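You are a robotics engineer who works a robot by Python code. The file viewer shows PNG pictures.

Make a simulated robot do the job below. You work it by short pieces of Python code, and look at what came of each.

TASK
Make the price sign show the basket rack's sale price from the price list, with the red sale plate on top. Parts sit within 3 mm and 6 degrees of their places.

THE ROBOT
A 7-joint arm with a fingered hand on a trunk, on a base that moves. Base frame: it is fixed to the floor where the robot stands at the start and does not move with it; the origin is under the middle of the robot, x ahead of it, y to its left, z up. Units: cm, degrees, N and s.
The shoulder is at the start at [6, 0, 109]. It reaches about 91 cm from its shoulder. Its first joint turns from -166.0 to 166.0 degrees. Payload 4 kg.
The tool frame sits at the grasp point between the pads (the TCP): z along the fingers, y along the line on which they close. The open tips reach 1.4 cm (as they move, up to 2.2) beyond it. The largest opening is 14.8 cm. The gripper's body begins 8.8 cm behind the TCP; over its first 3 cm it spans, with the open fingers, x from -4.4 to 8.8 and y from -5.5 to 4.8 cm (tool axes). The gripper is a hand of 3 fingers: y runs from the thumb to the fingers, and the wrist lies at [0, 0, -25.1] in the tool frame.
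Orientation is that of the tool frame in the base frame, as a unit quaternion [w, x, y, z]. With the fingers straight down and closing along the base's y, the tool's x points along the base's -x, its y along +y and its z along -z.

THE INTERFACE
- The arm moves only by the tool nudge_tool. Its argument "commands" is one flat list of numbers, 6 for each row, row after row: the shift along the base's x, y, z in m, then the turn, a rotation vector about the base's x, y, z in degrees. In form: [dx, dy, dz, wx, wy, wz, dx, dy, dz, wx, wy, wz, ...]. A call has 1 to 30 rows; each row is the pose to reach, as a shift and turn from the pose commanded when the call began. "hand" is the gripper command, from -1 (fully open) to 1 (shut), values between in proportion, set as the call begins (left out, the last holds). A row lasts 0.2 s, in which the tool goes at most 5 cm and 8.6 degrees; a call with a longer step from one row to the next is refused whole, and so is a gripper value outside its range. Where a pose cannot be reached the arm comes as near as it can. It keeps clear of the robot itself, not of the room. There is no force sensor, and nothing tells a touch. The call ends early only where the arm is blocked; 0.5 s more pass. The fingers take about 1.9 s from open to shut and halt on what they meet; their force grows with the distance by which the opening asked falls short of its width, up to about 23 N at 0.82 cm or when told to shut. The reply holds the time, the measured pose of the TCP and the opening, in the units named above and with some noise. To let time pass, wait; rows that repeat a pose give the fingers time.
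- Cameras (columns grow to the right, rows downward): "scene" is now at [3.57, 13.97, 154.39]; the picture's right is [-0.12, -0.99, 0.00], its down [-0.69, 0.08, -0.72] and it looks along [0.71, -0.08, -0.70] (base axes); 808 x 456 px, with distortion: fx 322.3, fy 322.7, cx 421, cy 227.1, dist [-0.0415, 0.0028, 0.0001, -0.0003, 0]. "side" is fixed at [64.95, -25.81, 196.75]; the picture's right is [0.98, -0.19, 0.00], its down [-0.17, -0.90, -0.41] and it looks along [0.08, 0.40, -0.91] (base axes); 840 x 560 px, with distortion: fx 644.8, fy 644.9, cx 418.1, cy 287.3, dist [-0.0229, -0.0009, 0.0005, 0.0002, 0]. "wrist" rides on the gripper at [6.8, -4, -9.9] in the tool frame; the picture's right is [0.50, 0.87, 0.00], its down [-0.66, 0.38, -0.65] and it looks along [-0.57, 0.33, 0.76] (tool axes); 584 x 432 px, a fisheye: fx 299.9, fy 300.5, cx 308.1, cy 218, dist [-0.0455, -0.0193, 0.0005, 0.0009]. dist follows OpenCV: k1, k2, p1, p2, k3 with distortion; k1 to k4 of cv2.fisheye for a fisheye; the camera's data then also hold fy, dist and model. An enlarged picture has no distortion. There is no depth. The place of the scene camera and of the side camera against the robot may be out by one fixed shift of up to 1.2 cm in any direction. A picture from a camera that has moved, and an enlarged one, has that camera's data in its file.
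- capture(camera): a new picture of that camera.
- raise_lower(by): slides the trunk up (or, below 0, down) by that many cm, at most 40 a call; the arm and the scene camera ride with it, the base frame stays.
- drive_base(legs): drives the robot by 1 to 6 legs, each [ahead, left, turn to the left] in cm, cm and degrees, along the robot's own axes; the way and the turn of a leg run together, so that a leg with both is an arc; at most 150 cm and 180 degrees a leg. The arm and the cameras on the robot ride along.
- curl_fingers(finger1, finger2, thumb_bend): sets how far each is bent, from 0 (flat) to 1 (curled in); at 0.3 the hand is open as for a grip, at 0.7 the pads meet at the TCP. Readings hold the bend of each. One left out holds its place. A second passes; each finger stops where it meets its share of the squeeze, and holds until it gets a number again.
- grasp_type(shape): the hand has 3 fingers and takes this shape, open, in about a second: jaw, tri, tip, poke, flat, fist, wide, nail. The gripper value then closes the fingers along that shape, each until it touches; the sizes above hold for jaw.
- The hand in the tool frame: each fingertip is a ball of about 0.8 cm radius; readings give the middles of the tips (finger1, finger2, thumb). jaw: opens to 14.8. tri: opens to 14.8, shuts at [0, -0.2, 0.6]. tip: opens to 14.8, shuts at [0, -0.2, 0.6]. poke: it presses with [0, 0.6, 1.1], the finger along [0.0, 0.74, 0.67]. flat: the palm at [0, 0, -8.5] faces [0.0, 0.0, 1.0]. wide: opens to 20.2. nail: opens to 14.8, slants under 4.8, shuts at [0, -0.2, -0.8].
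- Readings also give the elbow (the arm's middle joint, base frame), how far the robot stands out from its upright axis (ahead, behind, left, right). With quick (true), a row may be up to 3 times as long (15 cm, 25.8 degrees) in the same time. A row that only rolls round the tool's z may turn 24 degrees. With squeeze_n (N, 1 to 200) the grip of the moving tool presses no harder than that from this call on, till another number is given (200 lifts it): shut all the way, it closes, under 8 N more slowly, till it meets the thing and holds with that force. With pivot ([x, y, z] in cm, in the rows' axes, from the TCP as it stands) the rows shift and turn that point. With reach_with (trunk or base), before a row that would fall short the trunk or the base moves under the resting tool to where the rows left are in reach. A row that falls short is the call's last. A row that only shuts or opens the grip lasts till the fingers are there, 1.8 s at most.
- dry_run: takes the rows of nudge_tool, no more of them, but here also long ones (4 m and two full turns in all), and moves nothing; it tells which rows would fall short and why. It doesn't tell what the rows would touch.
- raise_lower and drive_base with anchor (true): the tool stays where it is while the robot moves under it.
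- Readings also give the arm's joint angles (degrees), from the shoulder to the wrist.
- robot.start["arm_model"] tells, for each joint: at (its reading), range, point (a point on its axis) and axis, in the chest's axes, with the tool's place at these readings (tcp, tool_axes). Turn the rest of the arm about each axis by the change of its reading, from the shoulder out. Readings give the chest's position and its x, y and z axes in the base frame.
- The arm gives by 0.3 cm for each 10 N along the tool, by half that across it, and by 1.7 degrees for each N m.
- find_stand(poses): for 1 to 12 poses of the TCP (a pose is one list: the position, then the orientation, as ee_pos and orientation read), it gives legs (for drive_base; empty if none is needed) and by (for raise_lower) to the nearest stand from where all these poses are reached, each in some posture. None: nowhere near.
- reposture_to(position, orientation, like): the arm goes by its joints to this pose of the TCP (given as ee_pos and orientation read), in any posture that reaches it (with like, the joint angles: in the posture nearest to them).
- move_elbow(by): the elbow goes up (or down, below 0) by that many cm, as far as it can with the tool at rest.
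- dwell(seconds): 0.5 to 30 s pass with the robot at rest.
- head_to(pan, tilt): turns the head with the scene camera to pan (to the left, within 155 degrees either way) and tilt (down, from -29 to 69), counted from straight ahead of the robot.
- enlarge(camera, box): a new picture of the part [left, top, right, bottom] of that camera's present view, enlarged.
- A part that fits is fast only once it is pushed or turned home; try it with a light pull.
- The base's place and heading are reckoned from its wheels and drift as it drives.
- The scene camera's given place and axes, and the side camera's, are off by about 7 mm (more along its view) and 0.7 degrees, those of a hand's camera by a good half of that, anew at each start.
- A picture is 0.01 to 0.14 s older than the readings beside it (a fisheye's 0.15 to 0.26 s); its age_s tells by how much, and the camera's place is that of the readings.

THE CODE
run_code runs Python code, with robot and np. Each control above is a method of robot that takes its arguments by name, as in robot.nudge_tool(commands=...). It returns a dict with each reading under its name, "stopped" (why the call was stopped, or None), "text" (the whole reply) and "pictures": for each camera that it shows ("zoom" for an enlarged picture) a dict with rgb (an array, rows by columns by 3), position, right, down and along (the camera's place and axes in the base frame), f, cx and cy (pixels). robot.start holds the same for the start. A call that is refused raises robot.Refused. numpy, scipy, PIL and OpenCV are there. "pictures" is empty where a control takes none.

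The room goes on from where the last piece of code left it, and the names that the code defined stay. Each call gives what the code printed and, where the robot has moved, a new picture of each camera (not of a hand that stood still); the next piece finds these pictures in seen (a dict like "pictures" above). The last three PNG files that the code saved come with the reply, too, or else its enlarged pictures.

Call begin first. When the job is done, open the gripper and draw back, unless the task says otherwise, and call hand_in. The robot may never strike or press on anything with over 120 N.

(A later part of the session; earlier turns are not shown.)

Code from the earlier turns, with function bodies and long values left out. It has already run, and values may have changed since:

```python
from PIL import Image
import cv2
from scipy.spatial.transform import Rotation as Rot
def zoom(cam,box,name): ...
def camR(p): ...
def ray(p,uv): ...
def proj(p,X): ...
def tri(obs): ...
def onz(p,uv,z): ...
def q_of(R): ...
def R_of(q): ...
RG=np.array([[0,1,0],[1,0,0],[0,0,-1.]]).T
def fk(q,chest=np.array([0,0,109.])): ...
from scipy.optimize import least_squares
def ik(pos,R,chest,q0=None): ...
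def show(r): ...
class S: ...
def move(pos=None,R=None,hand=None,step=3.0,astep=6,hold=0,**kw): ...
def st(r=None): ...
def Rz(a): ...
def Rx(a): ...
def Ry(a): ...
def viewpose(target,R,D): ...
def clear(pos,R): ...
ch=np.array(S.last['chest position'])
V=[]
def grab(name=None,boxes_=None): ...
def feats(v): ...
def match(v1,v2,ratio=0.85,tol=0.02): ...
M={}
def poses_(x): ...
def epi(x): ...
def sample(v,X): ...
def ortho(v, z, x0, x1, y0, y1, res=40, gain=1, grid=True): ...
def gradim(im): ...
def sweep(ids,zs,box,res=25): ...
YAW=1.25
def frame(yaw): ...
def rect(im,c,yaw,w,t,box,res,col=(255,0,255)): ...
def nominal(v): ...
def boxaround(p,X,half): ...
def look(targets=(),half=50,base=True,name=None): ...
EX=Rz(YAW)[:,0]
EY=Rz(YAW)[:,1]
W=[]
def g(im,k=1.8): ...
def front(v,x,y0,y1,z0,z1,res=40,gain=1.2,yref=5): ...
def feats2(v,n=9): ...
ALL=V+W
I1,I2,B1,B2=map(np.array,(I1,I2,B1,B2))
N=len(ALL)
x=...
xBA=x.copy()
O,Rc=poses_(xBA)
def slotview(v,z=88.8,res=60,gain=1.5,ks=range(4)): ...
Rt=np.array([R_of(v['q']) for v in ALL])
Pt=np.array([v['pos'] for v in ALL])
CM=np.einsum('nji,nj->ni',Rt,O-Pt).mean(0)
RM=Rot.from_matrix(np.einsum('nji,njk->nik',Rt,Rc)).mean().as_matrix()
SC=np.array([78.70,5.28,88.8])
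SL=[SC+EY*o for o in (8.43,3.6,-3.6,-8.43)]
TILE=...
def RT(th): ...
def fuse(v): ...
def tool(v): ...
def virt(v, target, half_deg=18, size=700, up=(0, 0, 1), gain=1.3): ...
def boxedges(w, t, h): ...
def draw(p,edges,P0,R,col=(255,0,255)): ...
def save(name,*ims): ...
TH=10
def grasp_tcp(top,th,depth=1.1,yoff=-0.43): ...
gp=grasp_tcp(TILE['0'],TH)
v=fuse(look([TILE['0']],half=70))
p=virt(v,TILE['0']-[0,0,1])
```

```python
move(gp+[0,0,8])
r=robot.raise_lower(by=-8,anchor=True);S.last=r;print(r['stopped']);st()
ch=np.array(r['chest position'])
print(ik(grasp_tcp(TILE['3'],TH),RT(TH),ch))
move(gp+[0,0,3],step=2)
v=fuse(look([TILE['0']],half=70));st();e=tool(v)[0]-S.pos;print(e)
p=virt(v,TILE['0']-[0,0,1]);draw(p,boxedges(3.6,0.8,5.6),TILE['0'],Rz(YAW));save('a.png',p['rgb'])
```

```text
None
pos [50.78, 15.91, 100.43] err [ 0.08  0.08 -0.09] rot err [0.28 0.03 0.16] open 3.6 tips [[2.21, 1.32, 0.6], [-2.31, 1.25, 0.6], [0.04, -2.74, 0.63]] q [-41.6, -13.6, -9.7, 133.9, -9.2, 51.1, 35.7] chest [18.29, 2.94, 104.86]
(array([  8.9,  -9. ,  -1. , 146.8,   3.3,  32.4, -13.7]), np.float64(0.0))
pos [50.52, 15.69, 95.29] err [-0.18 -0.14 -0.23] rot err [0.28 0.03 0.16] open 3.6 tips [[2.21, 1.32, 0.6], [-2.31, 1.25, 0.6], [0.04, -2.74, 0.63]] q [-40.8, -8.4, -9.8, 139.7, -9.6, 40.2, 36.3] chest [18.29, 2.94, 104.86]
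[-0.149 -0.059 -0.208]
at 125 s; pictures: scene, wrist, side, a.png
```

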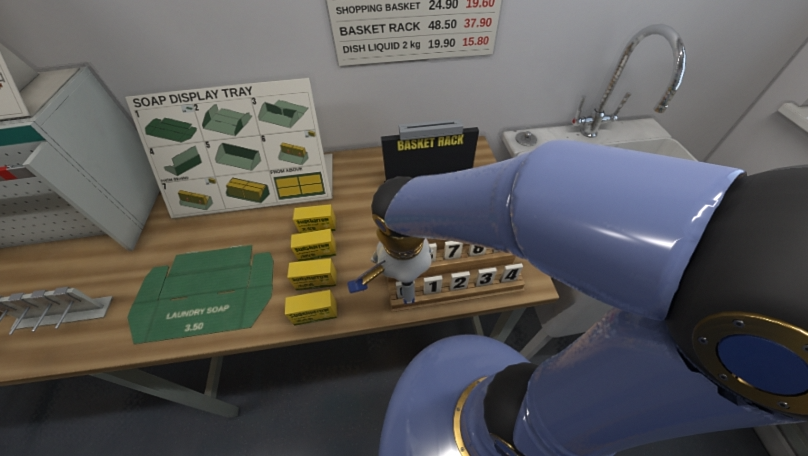

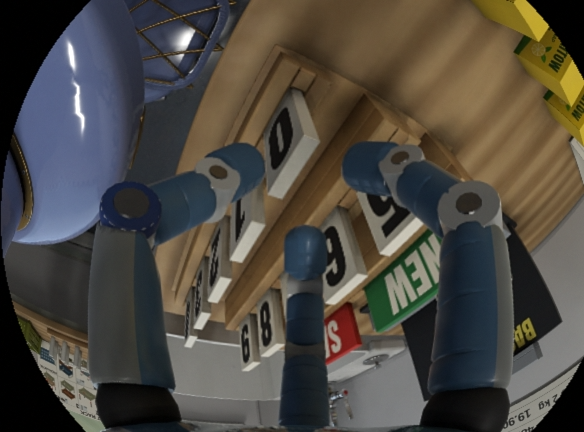

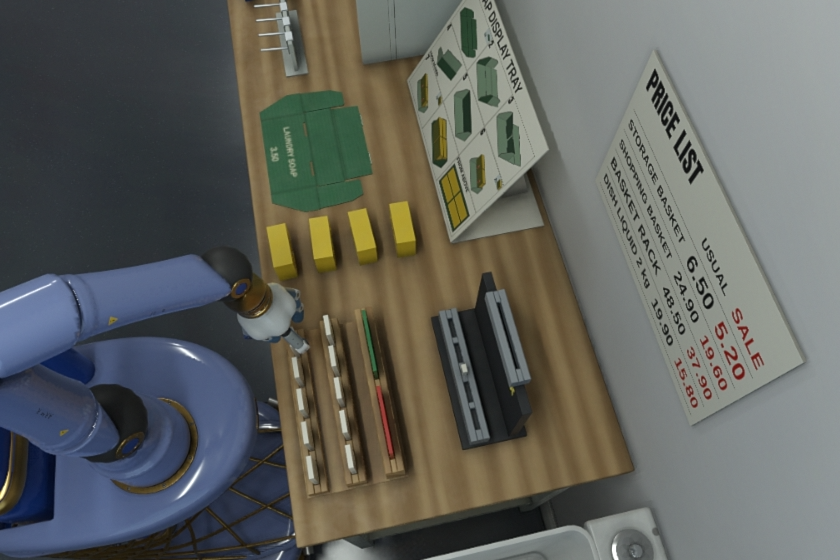

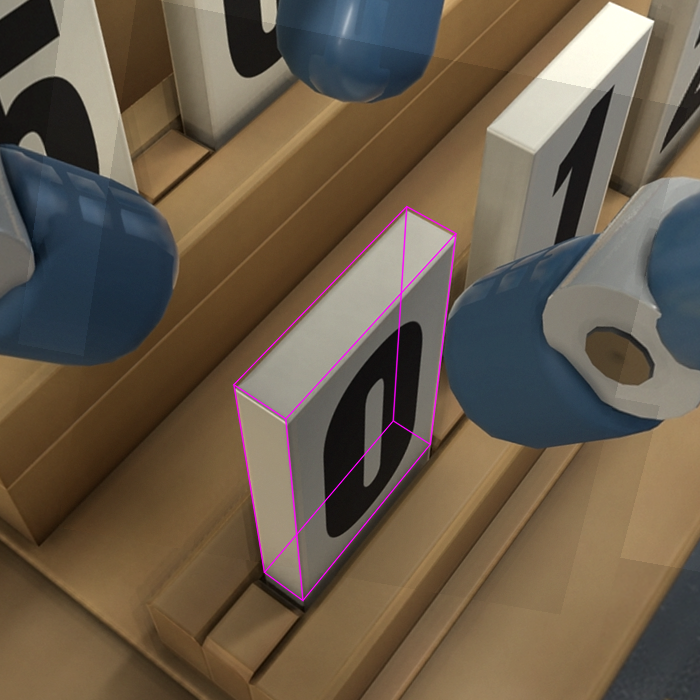

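```python
def rebase(v,rot=True):
    P_,R_=tool(v);S.pos=P_.copy()
    if rot:S.R=R_.copy()
rebase(v)
move(gp+[0,0,2],RT(TH),step=1);move(gp,step=0.7)
v=fuse(look([TILE['0']],half=70));st();print(tool(v)[0]-S.pos)
p=virt(v,TILE['0']-[0,0,1.5],half_deg=20,size=580);draw(p,boxedges(3.6,0.8,5.6),TILE['0'],Rz(YAW))
r=move(hand=1,hold=10,squeeze_n=5);st()
v=fuse(look([TILE['0']],half=70));st();print(tool(v)[0]-S.pos)
p2=virt(v,TILE['0']-[0,0,1.5],half_deg=20,size=580);draw(p2,boxedges(3.6,0.8,5.6),TILE['0'],Rz(YAW));save('a.png',p['rgb'],p2['rgb'])
```

```text
pos [50.76, 16.05, 92.54] err [0.06 0.22 0.02] rot err [0.2  0.1  0.15] open 3.6 tips [[2.21, 1.32, 0.6], [-2.31, 1.25, 0.6], [0.04, -2.74, 0.63]] q [-40.5, -4.4, -9.7, 141.9, -9.8, 34.0, 36.9] chest [18.29, 2.95, 104.86]
[0.105 0.226 0.004]
pos [50.75, 16.05, 92.53] err [0.05 0.22 0.01] rot err [0.28 0.19 0.16] open 0.8 tips [[0.86, 0.57, 0.47], [-0.62, 0.56, 0.56], [-0.03, -1.38, 0.67]] q [-40.5, -4.4, -9.7, 141.9, -9.7, 34.0, 36.9] chest [18.29, 2.95, 104.86]
pos [50.74, 16.05, 92.53] err [0.04 0.22 0.01] rot err [0.28 0.19 0.16] open 0.8 tips [[0.86, 0.57, 0.47], [-0.62, 0.56, 0.56], [-0.03, -1.38, 0.67]] q [-40.5, -4.4, -9.7, 141.9, -9.7, 34.0, 36.9] chest [18.29, 2.95, 104.86]
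[ 0.091  0.224 -0.009]
at 132 s; pictures: scene, wrist, side, a.png
```

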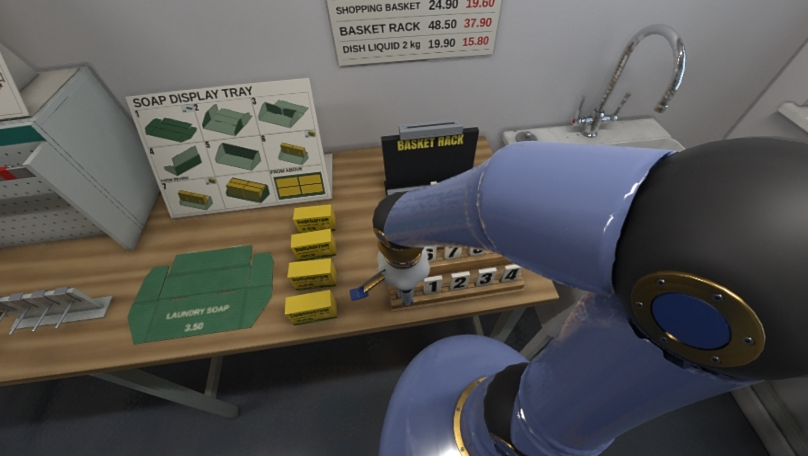

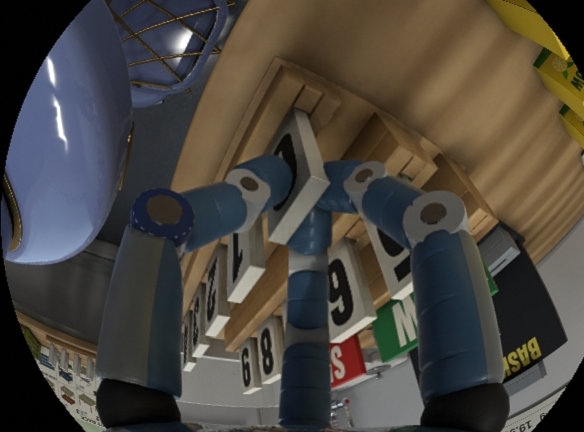

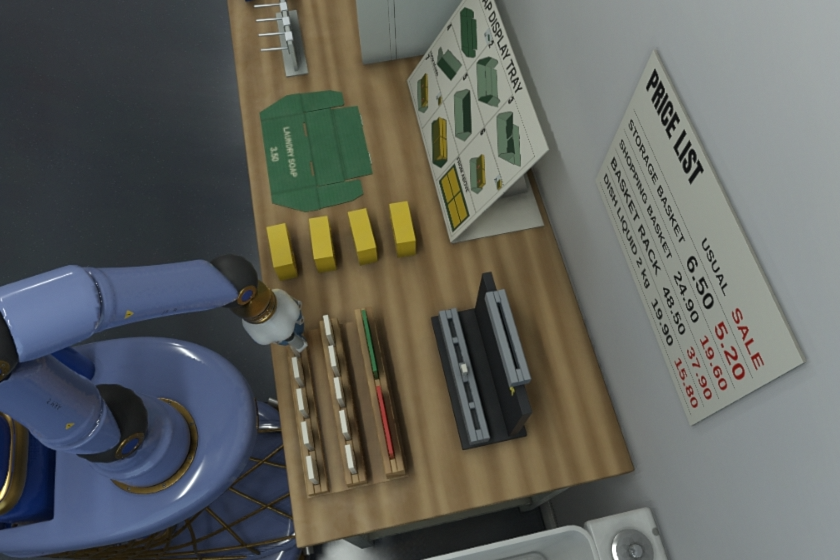

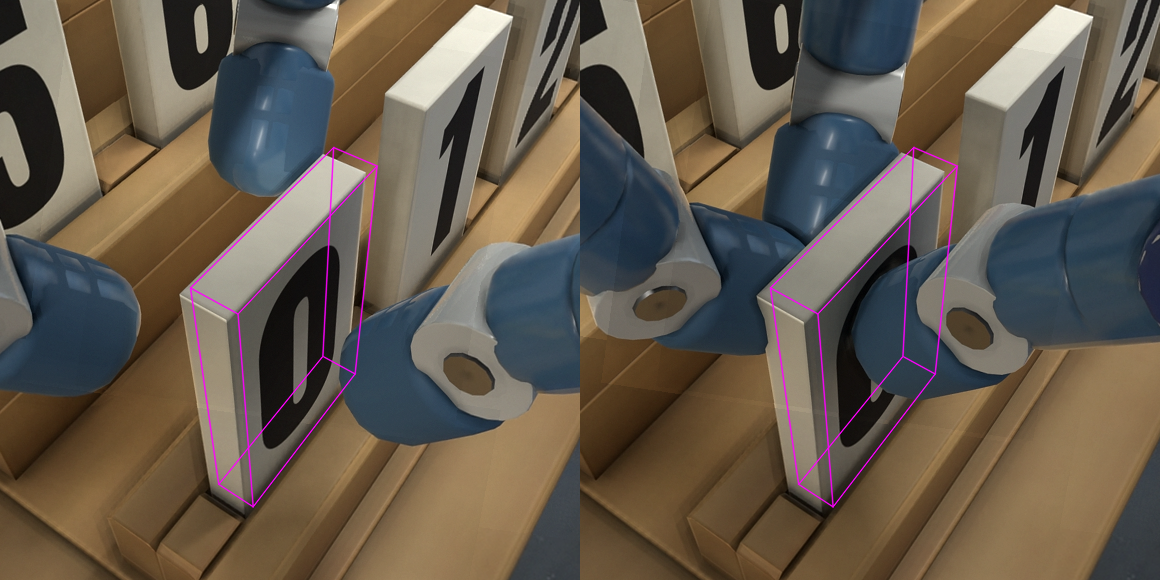

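```python
move(S.pos+[0,0,1.2],step=0.3);v1=fuse(look([TILE['0']],half=70,base=False));st()
move(S.pos+[0,0,2.8],step=0.4);v2=fuse(look([TILE['0']+[0,0,2],TILE['0']+[0,0,-2]],half=60));st()
p=virt(v1,TILE['0']-[0,0,0.5],half_deg=20,size=580);draw(p,boxedges(3.6,0.8,7),TILE['0']+[0,0,1.2],Rz(YAW))
p2=virt(v2,TILE['0']+[0,0,2],half_deg=20,size=580);draw(p2,boxedges(3.6,0.8,7),TILE['0']+[0,0,4],Rz(YAW));save('a.png',p['rgb'],p2['rgb'])
```

```text
pos [50.7, 16.11, 93.75] err [0.   0.28 0.03] rot err [0.28 0.19 0.16] open 0.8 tips [[0.86, 0.57, 0.47], [-0.62, 0.56, 0.56], [-0.03, -1.38, 0.67]] q [-40.4, -6.0, -9.5, 140.8, -9.5, 36.8, 36.6] chest [18.28, 2.94, 104.86]
pos [50.76, 15.98, 96.51] err [ 0.06  0.15 -0.01] rot err [0.2  0.1  0.15] open 0.81 tips [[0.75, 0.61, 0.35], [-0.64, 0.68, 0.52], [0.05, -1.37, 0.69]] q [-40.4, -9.4, -9.0, 138.1, -9.3, 42.9, 36.1] chest [18.29, 2.94, 104.86]
at 137 s; pictures: scene, wrist, side, a.png
```

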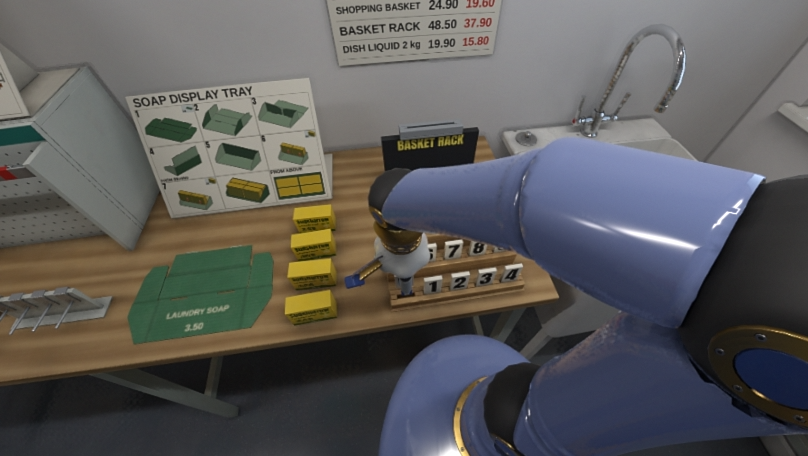

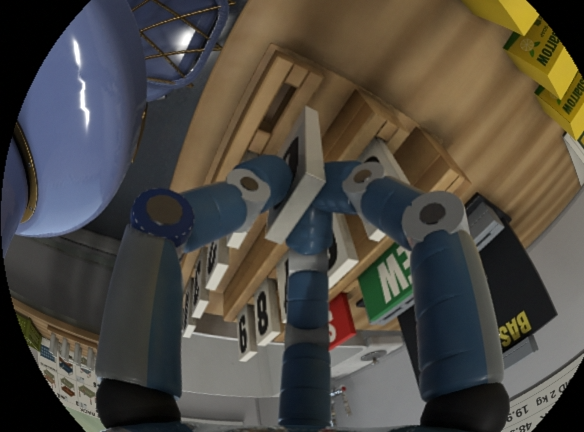

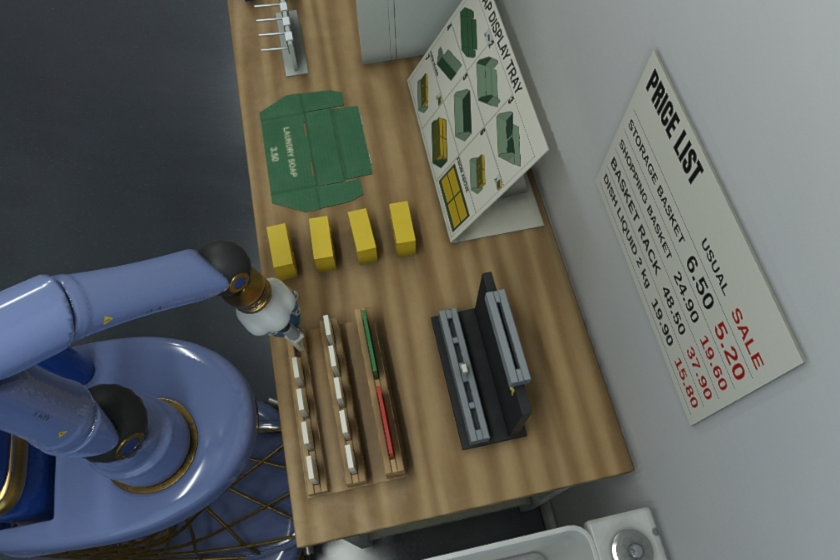

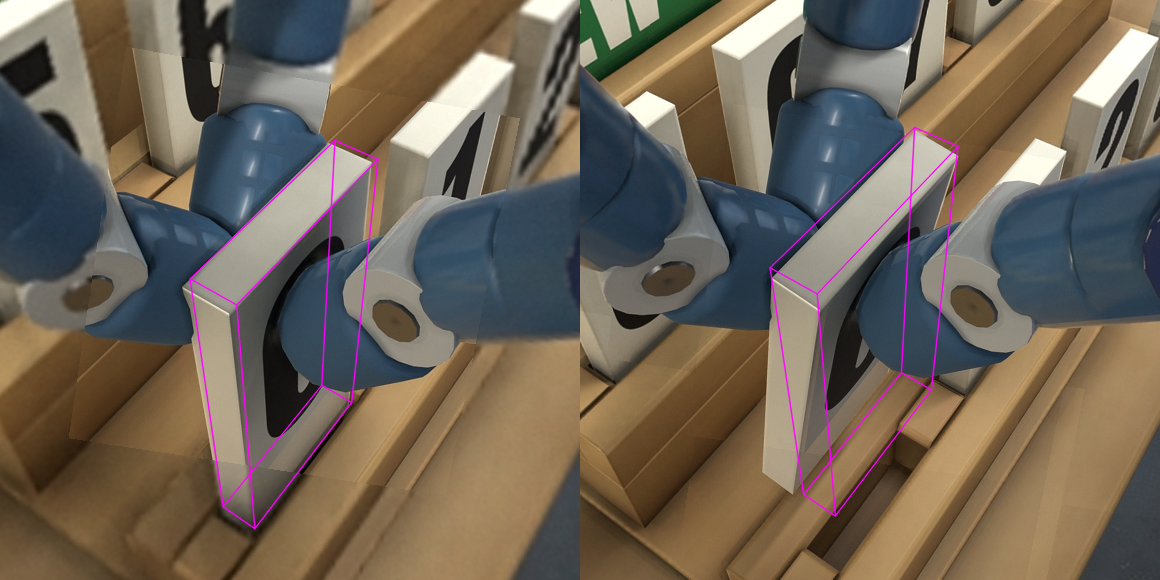

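```python
from scipy.ndimage import gaussian_filter1d
def corners(w,t,h): return np.array([[sx*t/2,sy*w/2,-sz*h] for sz in (0,1) for sx,sy in ((-1,1),(-1,-1),(1,-1),(1,1))])
# 0 top front left, 1 top front right, 2 top back right, 3 top back left, 4..7 the same at the bottom
def pnp(p,pts,P0,R0_,w,t,h,fit_h=False):
    ids=list(pts);uv=np.array([pts[i] for i in ids],float)
    def f(x):
        R=Rot.from_rotvec(x[3:6]).as_matrix()@R0_
        return np.r_[(proj(p,P0+x[:3]+corners(w,t,h+x[6])[ids]@R.T)-uv).ravel(),x[6]*(0.5 if fit_h else 1e3),x[:3]*0.3]
    s=least_squares(f,np.zeros(7));x=s.x
    return P0+x[:3],Rot.from_rotvec(x[3:6]).as_matrix()@R0_,h+x[6],np.abs(s.fun).max()
Pp,Rp,h,e=pnp(p2,{3:(192,276),0:(239,309),1:(376,156),7:(183,471),4:(213,493)},TILE['0']+[0,0,4],Rz(YAW),3.6,0.8,7,True)
print(Pp,Rot.from_matrix(Rp).as_euler('xyz',degrees=True),h,e)
Pt_,Rt_=tool(v2);HP=Rt_.T@(Pp-Pt_);HR=Rt_.T@Rp;print(HP)
move(S.pos+[0,0,5],step=1)
move([62,10,108],RT(0),step=2)
def held(v,HP,HR):
    P_,R_=tool(v);return P_+R_@HP,R_@HR
def lookheld(extra=(),base=True,half=55,hh=7):
    a=S.pos+S.R@HP;b=a-S.R@HR@np.array([0,0,hh])
    return fuse(look([a,b]+list(extra),half=half,base=base))
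v=lookheld();st()
a,Ra=held(v,HP,HR)
p=virt(v,a-Ra[:,2]*2.5,half_deg=17,size=900);raw=p['rgb'].copy();draw(p,boxedges(3.6,0.8,h),a,Ra);save('a.png',p['rgb'])
```

```text
[50.341 15.86  96.808] [-1.182 -9.655  2.033] 7.4930809672914425 0.644068325740875
[-0.137 -0.352 -0.307]
pos [62.02, 10.18, 107.89] err [ 0.02  0.18 -0.11] rot err [ 0.16 -0.16  0.21] open 0.9 tips [[0.75, 0.61, 0.35], [-0.48, 0.67, 0.45], [0.03, -1.43, 0.61]] q [-31.2, 4.7, -21.5, 100.9, 1.9, 74.6, 7.7] chest [18.29, 2.94, 104.86]
at 141 s; pictures: scene, wrist, side, a.png
```

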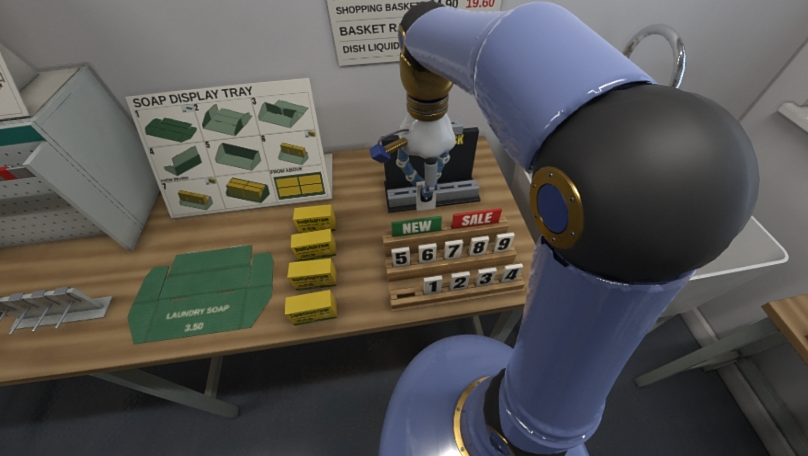

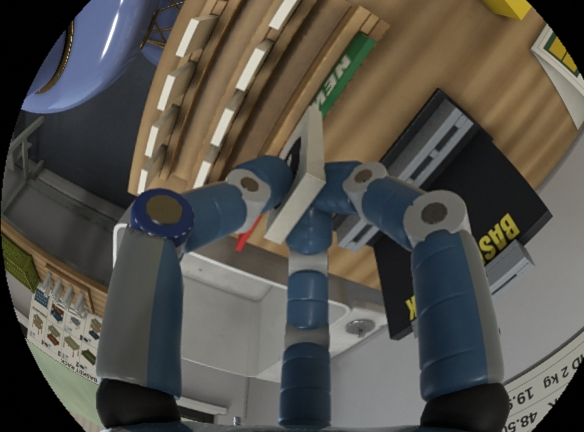

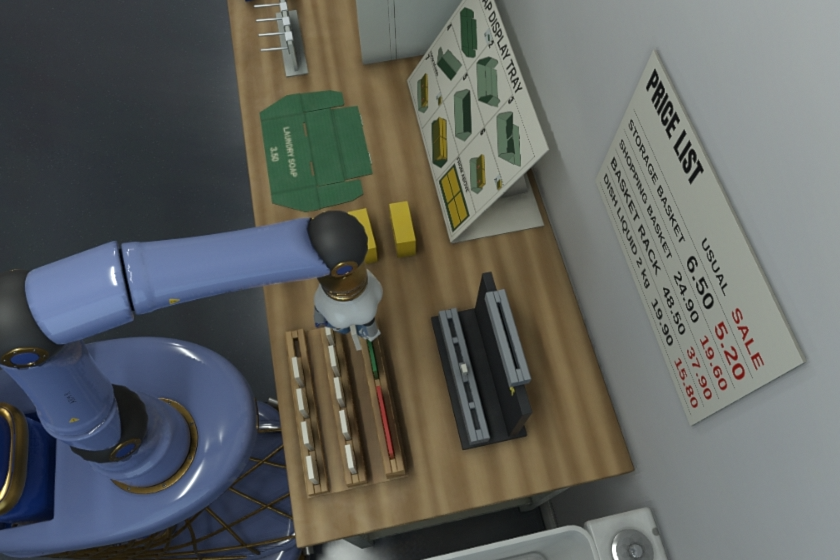

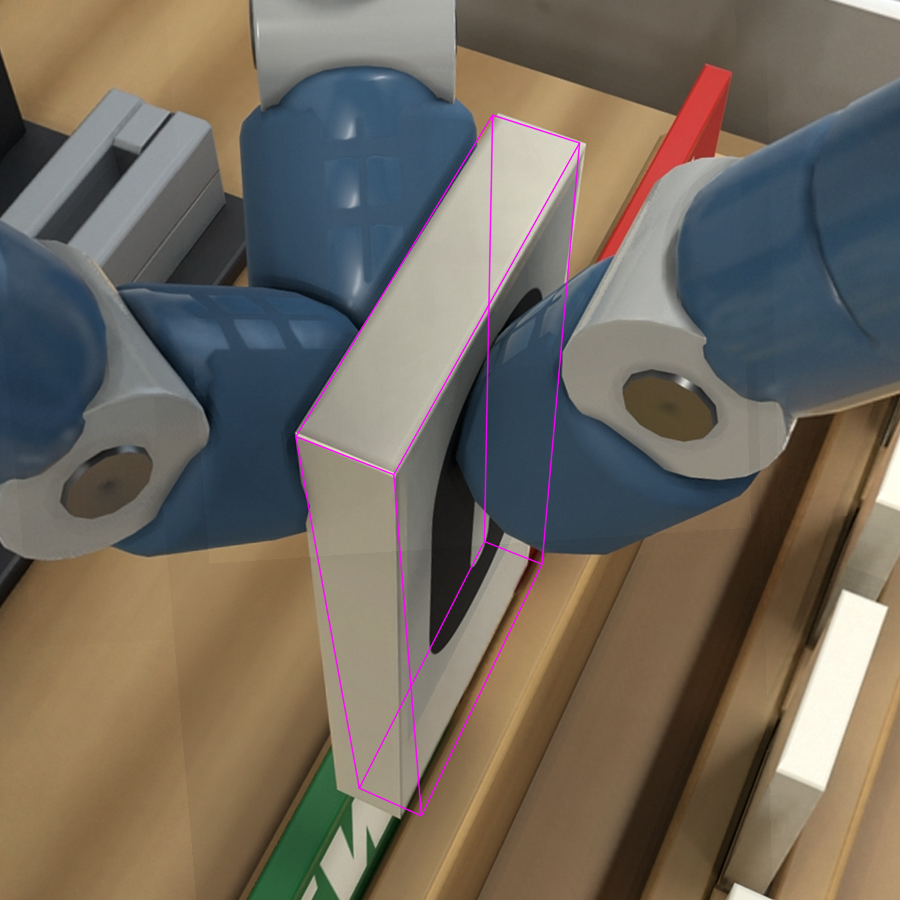

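```python
from scipy.ndimage import map_coordinates
VIS=[(0,1),(1,2),(2,3),(3,0),(0,4),(3,7),(4,7),(4,5),(1,5)]
def edgefit(p,P0,R0_,dims,edges=VIS,rs=(25,12,6,4),fit_h=False,dbg=False,prior=0.3,red=False):
    w,t,h=dims;im=cv2.GaussianBlur(p['rgb'].astype(np.float32),(0,0),1.2);L=np.log(im+15)
    P_,R_=P0.copy(),R0_.copy()
    for r in rs:
        C=corners(w,t,h);rows=[]
        for i,j in edges:
            a,b=proj(p,P_+C[[i,j]]@R_.T);Ln=np.linalg.norm(b-a);n=np.array([-(b-a)[1],(b-a)[0]])/Ln;tt=(b-a)/Ln
            for s in np.linspace(0.12,0.88,max(5,int(Ln/14))):
                q=a+(b-a)*s;o=np.arange(-r-3,r+3.01,0.5)
                pts=q+o[:,None,None]*n+np.arange(-3,4,1.5)[None,:,None]*tt
                if pts.min()<1 or pts.max()>im.shape[0]-2:continue
                prof=np.stack([map_coordinates(L[...,c],[pts[...,1],pts[...,0]],order=1).mean(1) for c in range(3)],1)
                gr=np.linalg.norm(prof[4:]-prof[:-4],axis=1);oo=o[2:-2];col=np.exp(prof)-15
                if red: tc=(col[:,0]>1.7*col[:,1])&(col[:,0]>1.7*col[:,2])&(col[:,0]>50)
                else: tc=(col[:,2]<col[:,0]*1.02)&(col[:,2]>col[:,0]*0.68)&(col[:,0]>70)
                k=np.arange(len(gr));near=tc[np.clip(k+2-7,0,len(tc)-1)]|tc[np.clip(k+2+7,0,len(tc)-1)]
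                sc=np.minimum(gr,0.25+0.1*gr)*near*np.exp(-0.5*(oo/(r*0.8))**2)
                loc=np.r_[False,(gr[1:-1]>=gr[:-2])&(gr[1:-1]>=gr[2:]),False];sc=sc*loc;k=sc.argmax()
                if sc[k]>0.025: rows.append((i,j,q+oo[k]*n))
        I=np.array([a[0] for a in rows]);J=np.array([a[1] for a in rows]);Q=np.array([a[2] for a in rows])
        def res(x):
            R=Rot.from_rotvec(x[3:6]).as_matrix()@R_;uv=proj(p,P_+x[:3]+corners(w,t,h+x[6])@R.T)
            d=uv[J]-uv[I];d/=np.linalg.norm(d,axis=1)[:,None];e=Q-uv[I]
            return np.r_[d[:,0]*e[:,1]-d[:,1]*e[:,0],x[6]*(1 if fit_h else 1e3),(P_+x[:3]-P0)*prior]
        s=least_squares(res,np.zeros(7),loss='cauchy',f_scale=max(0.7,r/8));x=s.x
        P_=P_+x[:3];R_=Rot.from_rotvec(x[3:6]).as_matrix()@R_;h+=x[6]
    e=np.abs(s.fun[:len(Q)])
    if dbg:
        for q,ee in zip(Q,e): cv2.circle(p['rgb'],tuple(np.round(q).astype(int)),2,(0,255,0) if ee<1.5 else (255,0,0),-1)
    return P_,R_,h,(np.median(e).round(2),(e<1.5).mean().round(2),len(e))
def eul(R): return Rot.from_matrix(Rz(-YAW)@R).as_euler('xyz',degrees=True).round(2)
DIM=[3.6,0.8,7.5]
def track(v,fit_h=False,size=900,rs=(25,12,6,4),dbg=True,**kw):
    global HP,HR
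    a,Ra=held(v,HP,HR);p=virt(v,a-Ra[:,2]*DIM[2]/3,half_deg=kw.pop('half_deg',17),size=size)
    a,Ra,h,e=edgefit(p,a,Ra,DIM,fit_h=fit_h,dbg=dbg,rs=rs,**kw);P_,R_=tool(v);HP=R_.T@(a-P_);HR=R_.T@Ra
    draw(p,[(corners(DIM[0],DIM[1],h)[i],corners(DIM[0],DIM[1],h)[j]) for i,j in kw.get('edges',VIS)],a,Ra)
    print('top',a.round(2),'bottom',(a-Ra[:,2]*h).round(2),'eul',eul(Ra),'| in hand',HP.round(2),Rot.from_matrix(RG@HR).as_euler('xyz',degrees=True).round(2),'h',round(h,2),e)
    return p,a,Ra
p,a,Ra=track(v,True)
for i in range(3):
    robot.dwell(seconds=3);v=lookheld(base=False);p,a,Ra=track(v,True);print(S.last['fingertips'],S.last['opening'])
save('a.png',p['rgb'])
```

```text
top [ 61.58  10.11 108.44] bottom [ 61.74  10.16 101.24] eul [ 0.32 -1.31  0.37] | in hand [-0.03 -0.44 -0.5 ] [ 0.23 -1.19  0.23] h 7.21 (np.float64(0.35), np.float64(0.96), 152)
top [ 61.55  10.13 108.44] bottom [ 61.8   10.16 101.25] eul [ 0.17 -1.98  0.25] | in hand [-0.01 -0.47 -0.5 ] [ 0.08 -1.87  0.12] h 7.19 (np.float64(0.39), np.float64(0.97), 150)
[[0.75, 0.61, 0.35], [-0.52, 0.55, 0.56], [0.03, -1.43, 0.61]] 0.85
top [ 61.53  10.12 108.45] bottom [ 61.8   10.2  101.28] eul [ 0.64 -2.2   0.36] | in hand [-0.02 -0.49 -0.51] [ 0.55 -2.08  0.23] h 7.18 (np.float64(0.42), np.float64(0.97), 150)
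[[0.75, 0.61, 0.35], [-0.53, 0.42, 0.51], [0.03, -1.43, 0.61]] 0.89
top [ 61.53  10.14 108.45] bottom [ 61.76  10.12 101.28] eul [-0.16 -1.76  0.25] | in hand [-0.01 -0.48 -0.51] [-0.25 -1.64  0.12] h 7.17 (np.float64(0.21), np.float64(0.91), 151)
[[0.9, 0.59, 0.41], [-0.53, 0.42, 0.51], [0.03, -1.43, 0.61]] 0.88
at 154 s; pictures: scene, wrist, side, a.png
```

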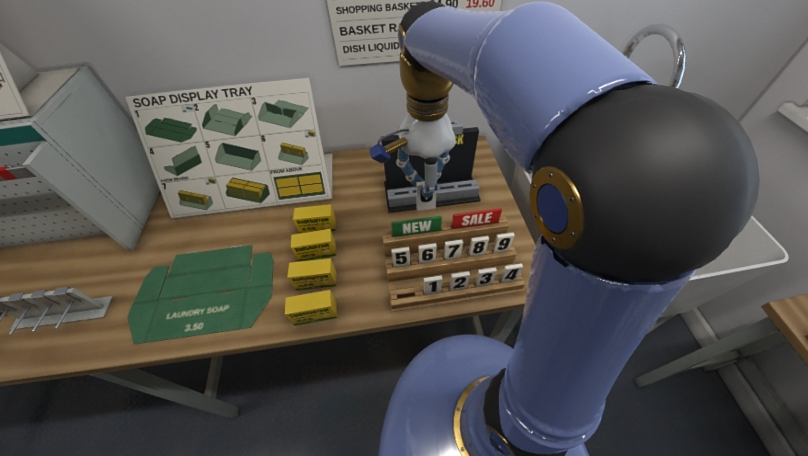

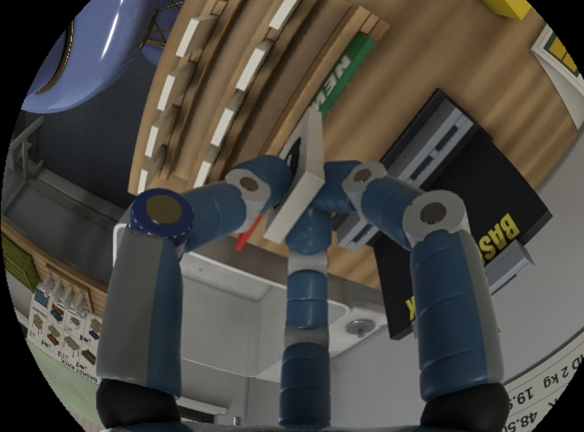

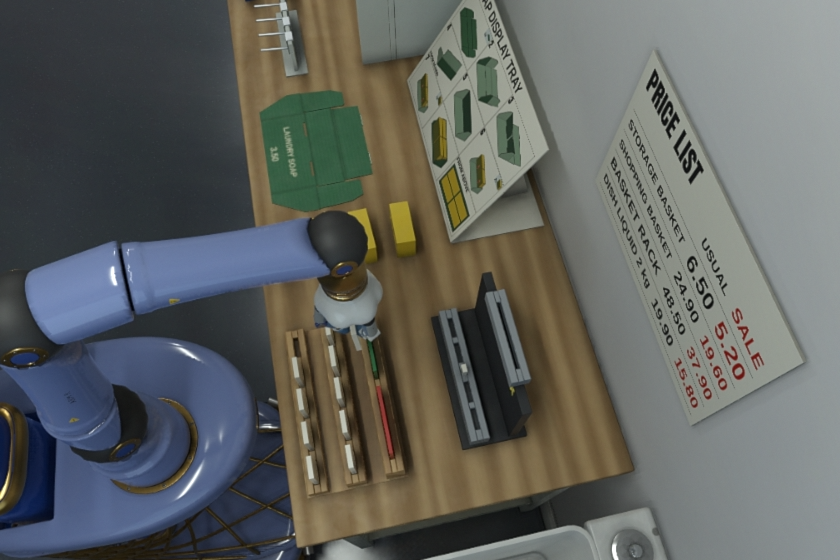

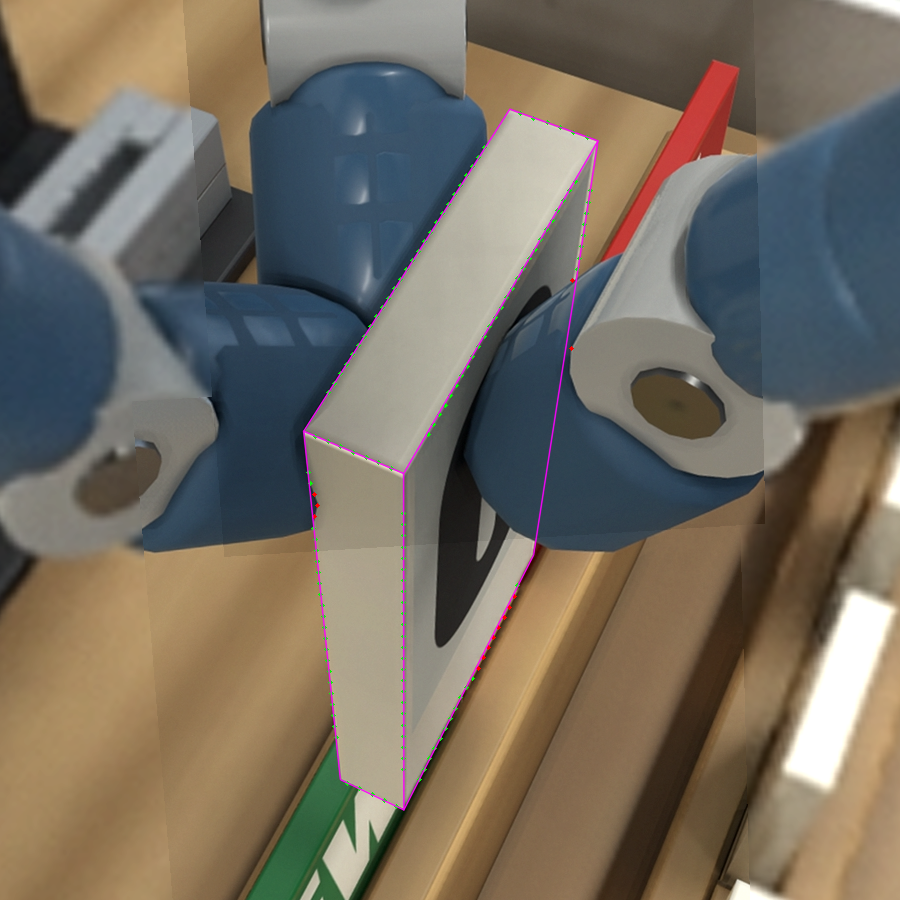

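```python
DIM=[3.6,0.8,7.2]
p,a,Ra=track(v)
def palm_clear(pos,R):
    # palm rim and knuckles against the top holder and the board, in the sign's x-z section
    pts=np.array([[0,4.8,-8.8],[0,4.8,-10],[0,4.8,-11.8],[0,4.8,-13.6],[0,3.8,-3.5],[0,3.2,-7],[0,3,-8.5]])
    w=pos+pts@R.T;u=(w-SC)@EX;z=w[:,2]
    d1=np.hypot(np.maximum(4.15-u,0),np.maximum(np.maximum(z-104.45,101.3-z),0));d2=np.hypot(np.maximum(5.1-u,0),np.maximum(z-102,0))
    return round(float(min(d1.min(),d2.min())),2)
def tcp_for_bottom(B,R): return np.array(B)-R@(HP-HR[:,2]*DIM[2])
def Rfix(th):
    # hand orientation of tilt th that takes out the part's roll and yaw in the hand
    e=Rot.from_matrix(RG@HR).as_euler('xyz',degrees=True)
    return Rz(YAW)@Ry(-th)@Rz(-e[2])@Rx(-e[0])@RG
R5=Rfix(5);B=SL[3]
for dz in (4,1.2,0,-0.6): print(dz,tcp_for_bottom(B+[0,0,dz],R5),palm_clear(tcp_for_bottom(B+[0,0,dz],R5),R5))
move(tcp_for_bottom(B+[-3,0,11],R5),R5,step=2)
move(tcp_for_bottom(B+[0,0,4],R5),R5,step=1.5)
move(tcp_for_bottom(B+[0,0,1.2],R5),R5,step=0.7)
v=lookheld([SC,SL[2]]);st()
p,a,Ra=track(v);print('slot',B)
for k in range(4): draw(p,boxedges(3.72,0.92,0)[:4],SL[k],Rz(YAW),(0,255,255))
save('a.png',p['rgb'])
im=ortho(v,88.8,76,81.5,-8,10,res=60,gain=1.4)
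for k in range(4): rect(im,SL[k],YAW,3.72,0.92,(76,81.5,-8,10),60)
save('b.png',im)
```

```text
top [ 61.54  10.13 108.44] bottom [ 61.76  10.11 101.24] eul [-0.19 -1.78  0.19] | in hand [-0.01 -0.48 -0.5 ] [-0.28 -1.66  0.06] h 7.2 (np.float64(0.22), np.float64(0.91), 151)
4 [78.571 -3.142 99.496] 0.98
1.2 [78.571 -3.142 96.696] 1.26
0 [78.571 -3.142 95.496] 0.5
-0.6 [78.571 -3.142 94.896] 0.45
pos [78.69, -3.01, 96.82] err [0.12 0.13 0.12] rot err [0.05 0.05 0.34] open 0.89 tips [[0.78, 0.59, 0.38], [-0.51, 0.49, 0.55], [0.03, -1.43, 0.61]] q [-10.1, 35.2, -25.4, 79.7, 17.4, 64.0, -19.2] chest [18.19, 2.98, 104.76]
top [78.17 -2.91 97.3 ] bottom [79.05 -2.85 90.15] eul [ 0.39 -7.   -0.18] | in hand [ 0.03 -0.49 -0.56] [ 0.02 -2.07 -0.28] h 7.2 (np.float64(0.29), np.float64(0.99), 148)
slot [78.884 -3.148 88.8  ]
at 160 s; pictures: scene, wrist, side, a.png, b.png
```

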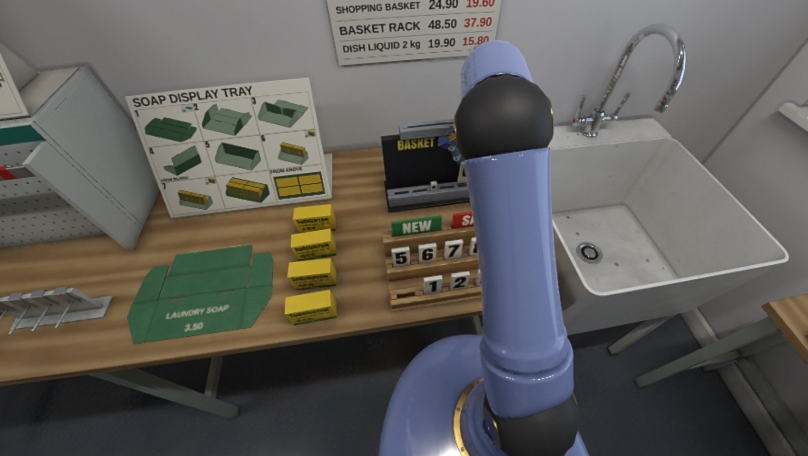

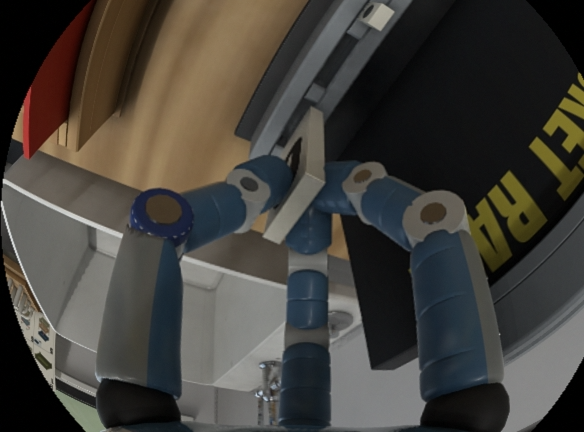

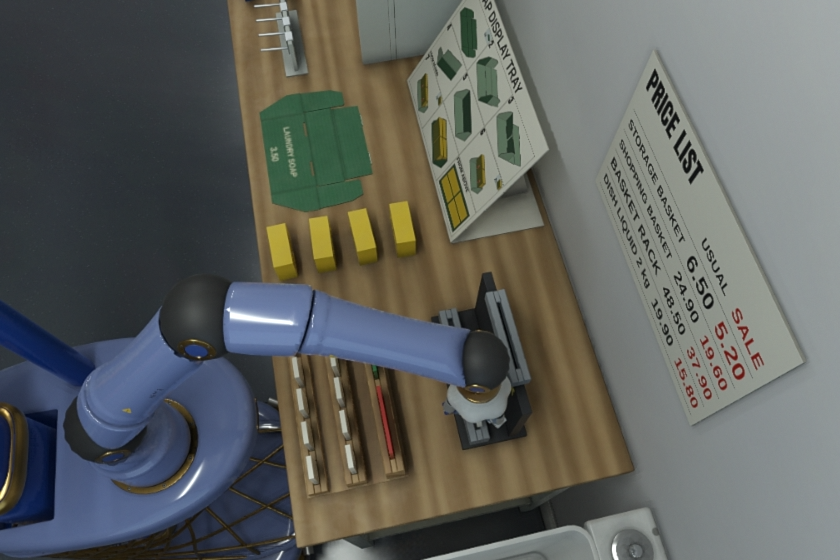

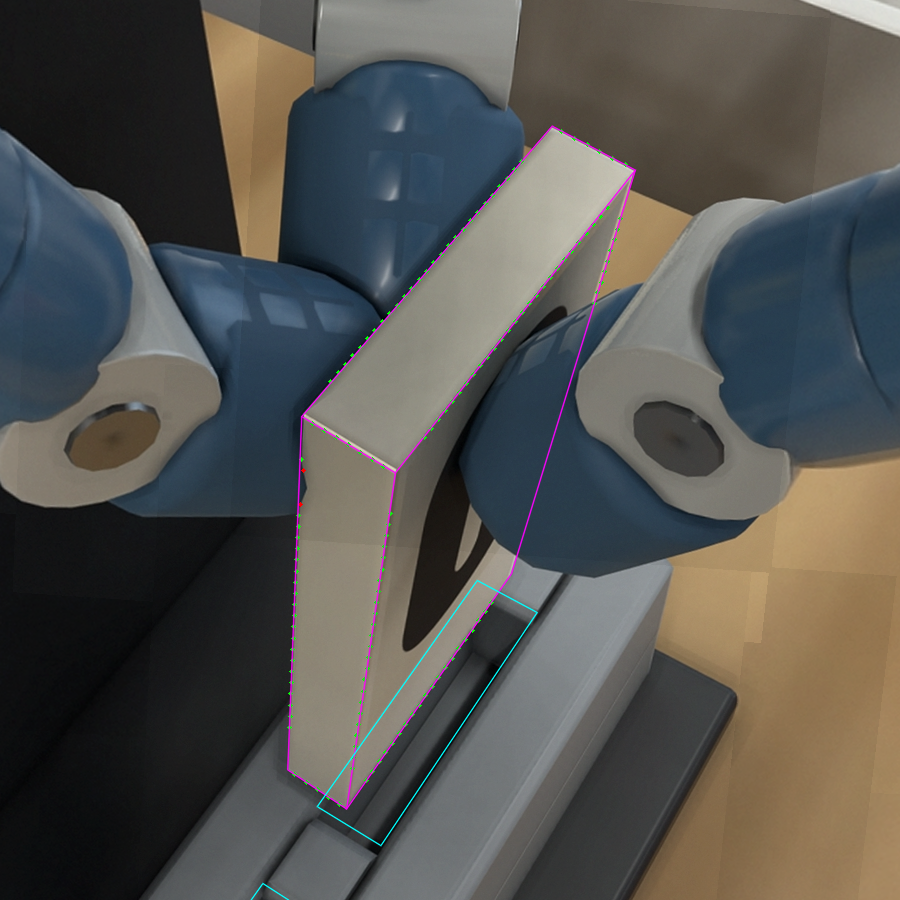

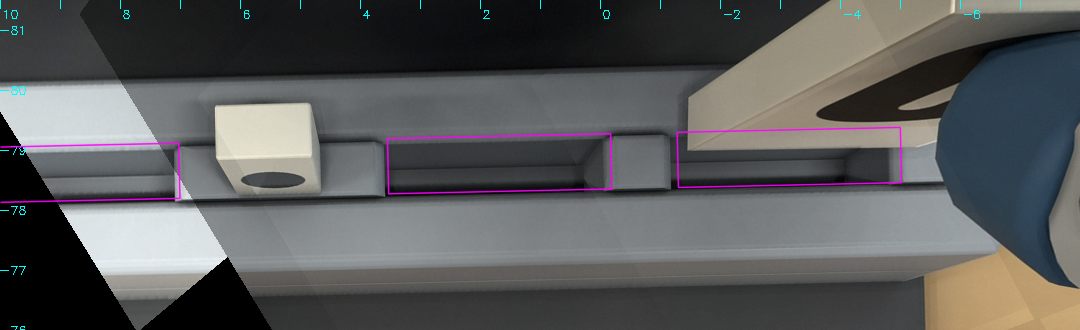

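```python
from scipy.optimize import minimize
RES=30
class Plane:
    def __init__(s,org,e1,e2,r1,r2,refviews):
        s.org,s.e1,s.e2=np.array(org,float),e1,e2;s.n=np.cross(e1,e2);s.r1,s.r2=r1,r2
        s.a=np.arange(r1[0],r1[1],1/RES);s.b=np.arange(r2[0],r2[1],1/RES)
        A,B_=np.meshgrid(s.a,s.b,indexing='ij');s.X=s.org+A[...,None]*e1+B_[...,None]*e2
        Gs=[]
        for v in refviews:
            G,m=s.grad(v);G=G.copy();G[~m]=np.nan;Gs.append(G)
        s.ref=np.nan_to_num(np.nanmedian(np.array(Gs),axis=0))
    def grad(s,v):
        im=sample(v,s.X).astype(np.float32);b=cv2.GaussianBlur(im,(0,0),1.0)
        bad=(b[...,2]>1.35*b[...,0]+6)|(im.max(2)<2)|((b[...,0]>1.08*b[...,2]+3)&(b[...,2]>0.6*b[...,0])&(b[...,0]>45))|((b[...,0]>1.8*b[...,1])&(b[...,0]>50))
        m=cv2.dilate(bad.astype(np.uint8),np.ones((9,9),np.uint8))==0
        L=np.log(b.mean(2)+15);return np.dstack([cv2.Sobel(L,cv2.CV_32F,0,1),cv2.Sobel(L,cv2.CV_32F,1,0)]),m
    def prep(s,v):
        G,m=s.grad(v);k=m&(np.abs(G).max(2)>0.05);return s.X[k]-v['O'],G[k],m
    def score(s,pre,O_,ref):
        D,G,m=pre
        if len(D)<50:return np.zeros(2)
        X=O_+D*(((s.org-O_)@s.n)/(D@s.n))[:,None]-s.org
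        c=[(X@s.e1-s.r1[0])*RES,(X@s.e2-s.r2[0])*RES];out=[]
        for k in range(2):
            r=map_coordinates(ref[...,k],c,order=1);out.append((r*G[:,k]).sum()/np.sqrt((G[:,k]**2).sum()*(ref[...,k][m]**2).sum()+1e-9))
        return np.array(out)
EZ=np.array([0,0,1.])
import warnings;warnings.simplefilter('ignore')
RAIL=Plane(SC,EX,EY,(-1.9,1.9),(-12.4,12.4),[ALL[i] for i in (8,9,10,11,12,14,15,17,18,19,7)])
def sweepx(ids,us):
    out=[]
    for u in us:
        G=[gradim(front(ALL[i],78.7+u,-3,13,97.5,101.5,res=25)).ravel() for i in ids];C=np.corrcoef(G);out.append(C.mean())
    return us[int(np.argmax(out))]
UB=sweepx((7,9,10,11,12,14,18),np.arange(4.6,5.8,0.04));print('board face',UB)
TEXT=Plane(SC+EX*UB,EZ,EY,(8.3,12.6),(-9,9),[ALL[i] for i in (7,8,9,10,11,12,18,19)])
def localize(v,planes=None,wts=(1,0.5),verbose=True):
    planes=planes or (RAIL,TEXT);pre=[pl.prep(v) for pl in planes];d=np.zeros(3)
    for sg in (3,0):
        refs=[cv2.GaussianBlur(pl.ref,(0,0),sg) if sg else pl.ref for pl in planes]
        f=lambda d:-sum(w*pl.score(q,v['O']+d,r).sum() for w,pl,q,r in zip(wts,planes,pre,refs))+0.3*(d@d)
        d=minimize(f,d,method='Nelder-Mead',options=dict(xatol=2e-3,fatol=1e-5,initial_simplex=d+np.r_[np.zeros((1,3)),np.eye(3)*0.08])).x
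    if verbose:print('camera shift',d.round(3),[pl.score(q,v['O']+d,pl.ref).round(2) for pl,q in zip(planes,pre)])
    v['O']=v['O']+d;return d
for i in (11,17,18,19): localize(dict(ALL[i]))
localize(v)
p,a,Ra=track(v);print('slot',B)
def railpic(v,y0,y1,res=60):
    im=ortho(v,88.8,76,81.5,y0,y1,res=res,gain=1.4)
    for k in range(4): rect(im,SL[k],YAW,3.72,0.92,(76,81.5,y0,y1),res)
    return im
save('b.png',railpic(v,-8,10))
Image.fromarray(np.vstack([(np.linalg.norm(pl.ref,axis=2)[::-1,::-1][:,:540]*200).clip(0,255).astype(np.uint8) for pl in (RAIL,TEXT)])).save('c.png')
```

```text
board face 5.2
camera shift [ 0.  0. -0.] [array([0.93, 0.91], dtype=float32), array([0.88, 1.  ], dtype=float32)]
camera shift [-0.005  0.006  0.063] [array([0.69, 0.82], dtype=float32), array([0.14, 0.24], dtype=float32)]
camera shift [-0.041 -0.001  0.043] [array([0.86, 0.84], dtype=float32), array([0.81, 0.89], dtype=float32)]
camera shift [ 0. -0. -0.] [array([0.81, 0.71], dtype=float32), array([0.96, 0.95], dtype=float32)]
camera shift [ 0.023 -0.059  0.05 ] [array([0.84, 0.63], dtype=float32), array([0.88, 0.86], dtype=float32)]
top [78.2  -2.97 97.35] bottom [79.07 -2.91 90.2 ] eul [ 0.39 -7.   -0.17] | in hand [ 0.03 -0.49 -0.56] [ 0.02 -2.06 -0.27] h 7.2 (np.float64(0.38), np.float64(0.99), 148)
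slot [78.884 -3.148 88.8  ]
at 160 s; pictures: b.png, c.png
```

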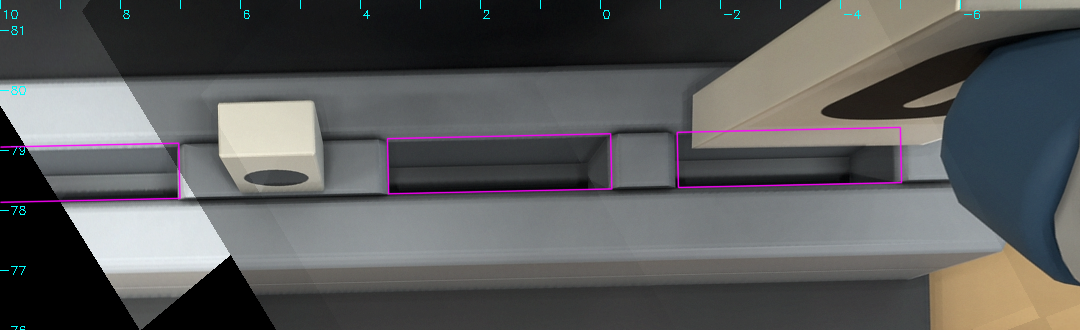

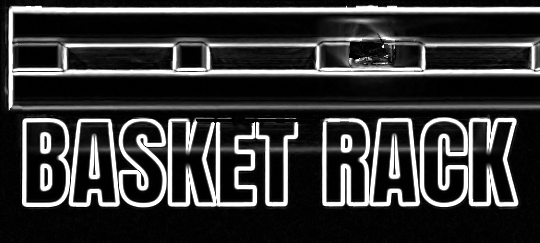

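```python
def meas(k,**kw):
    global v,p,a,Ra
    ex=[SL[k]+EY*4.5,SL[k]+EY*0.5]
    v=lookheld(ex);localize(v);p,a,Ra=track(v,**kw)
    b=a-Ra[:,2]*DIM[2];P_,R_=tool(v)
    print('  bottom-slot (x,y,z)',(Rz(-YAW)@(b-SL[k])).round(2),'top-slot',(Rz(-YAW)@(a-SL[k])).round(2),'palm clear',palm_clear(P_,R_),'open',S.last['opening'])
    draw(p,boxedges(3.72,0.92,0)[:4],SL[k],Rz(YAW),(0,255,255))
    return b
b=a-Ra[:,2]*7.2
move(S.pos+(SL[3]+[0,0,0.7]-b),step=0.4);b=meas(3)
move(S.pos+(SL[3]+[0,0,0.25]-b),step=0.3);b=meas(3)
save('a.png',p['rgb'])
```

```text
camera shift [ 0.021 -0.068 -0.077] [array([0.83, 0.6 ], dtype=float32), array([0.9 , 0.88], dtype=float32)]
top [78.03 -3.19 96.64] bottom [78.91 -3.13 89.49] eul [ 0.3  -7.03 -0.15] | in hand [ 0.02 -0.49 -0.55] [ 0.02 -2.07 -0.27] h 7.2 (np.float64(0.39), np.float64(0.99), 148)
  bottom-slot (x,y,z) [0.03 0.02 0.69] top-slot [-0.85 -0.02  7.84] palm clear 0.97 open 0.89
camera shift [ 0.001 -0.033  0.   ] [array([0.86, 0.57], dtype=float32), array([0.92, 0.91], dtype=float32)]
top [77.95 -3.18 96.23] bottom [78.82 -3.11 89.08] eul [ 0.43 -6.97 -0.22] | in hand [ 0.02 -0.49 -0.55] [ 0.05 -2.09 -0.28] h 7.2 (np.float64(0.16), np.float64(0.99), 148)
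  bottom-slot (x,y,z) [-0.06  0.04  0.28] top-slot [-0.93 -0.01  7.43] palm clear 0.68 open 0.89
at 164 s; pictures: scene, wrist, side, a.png
```

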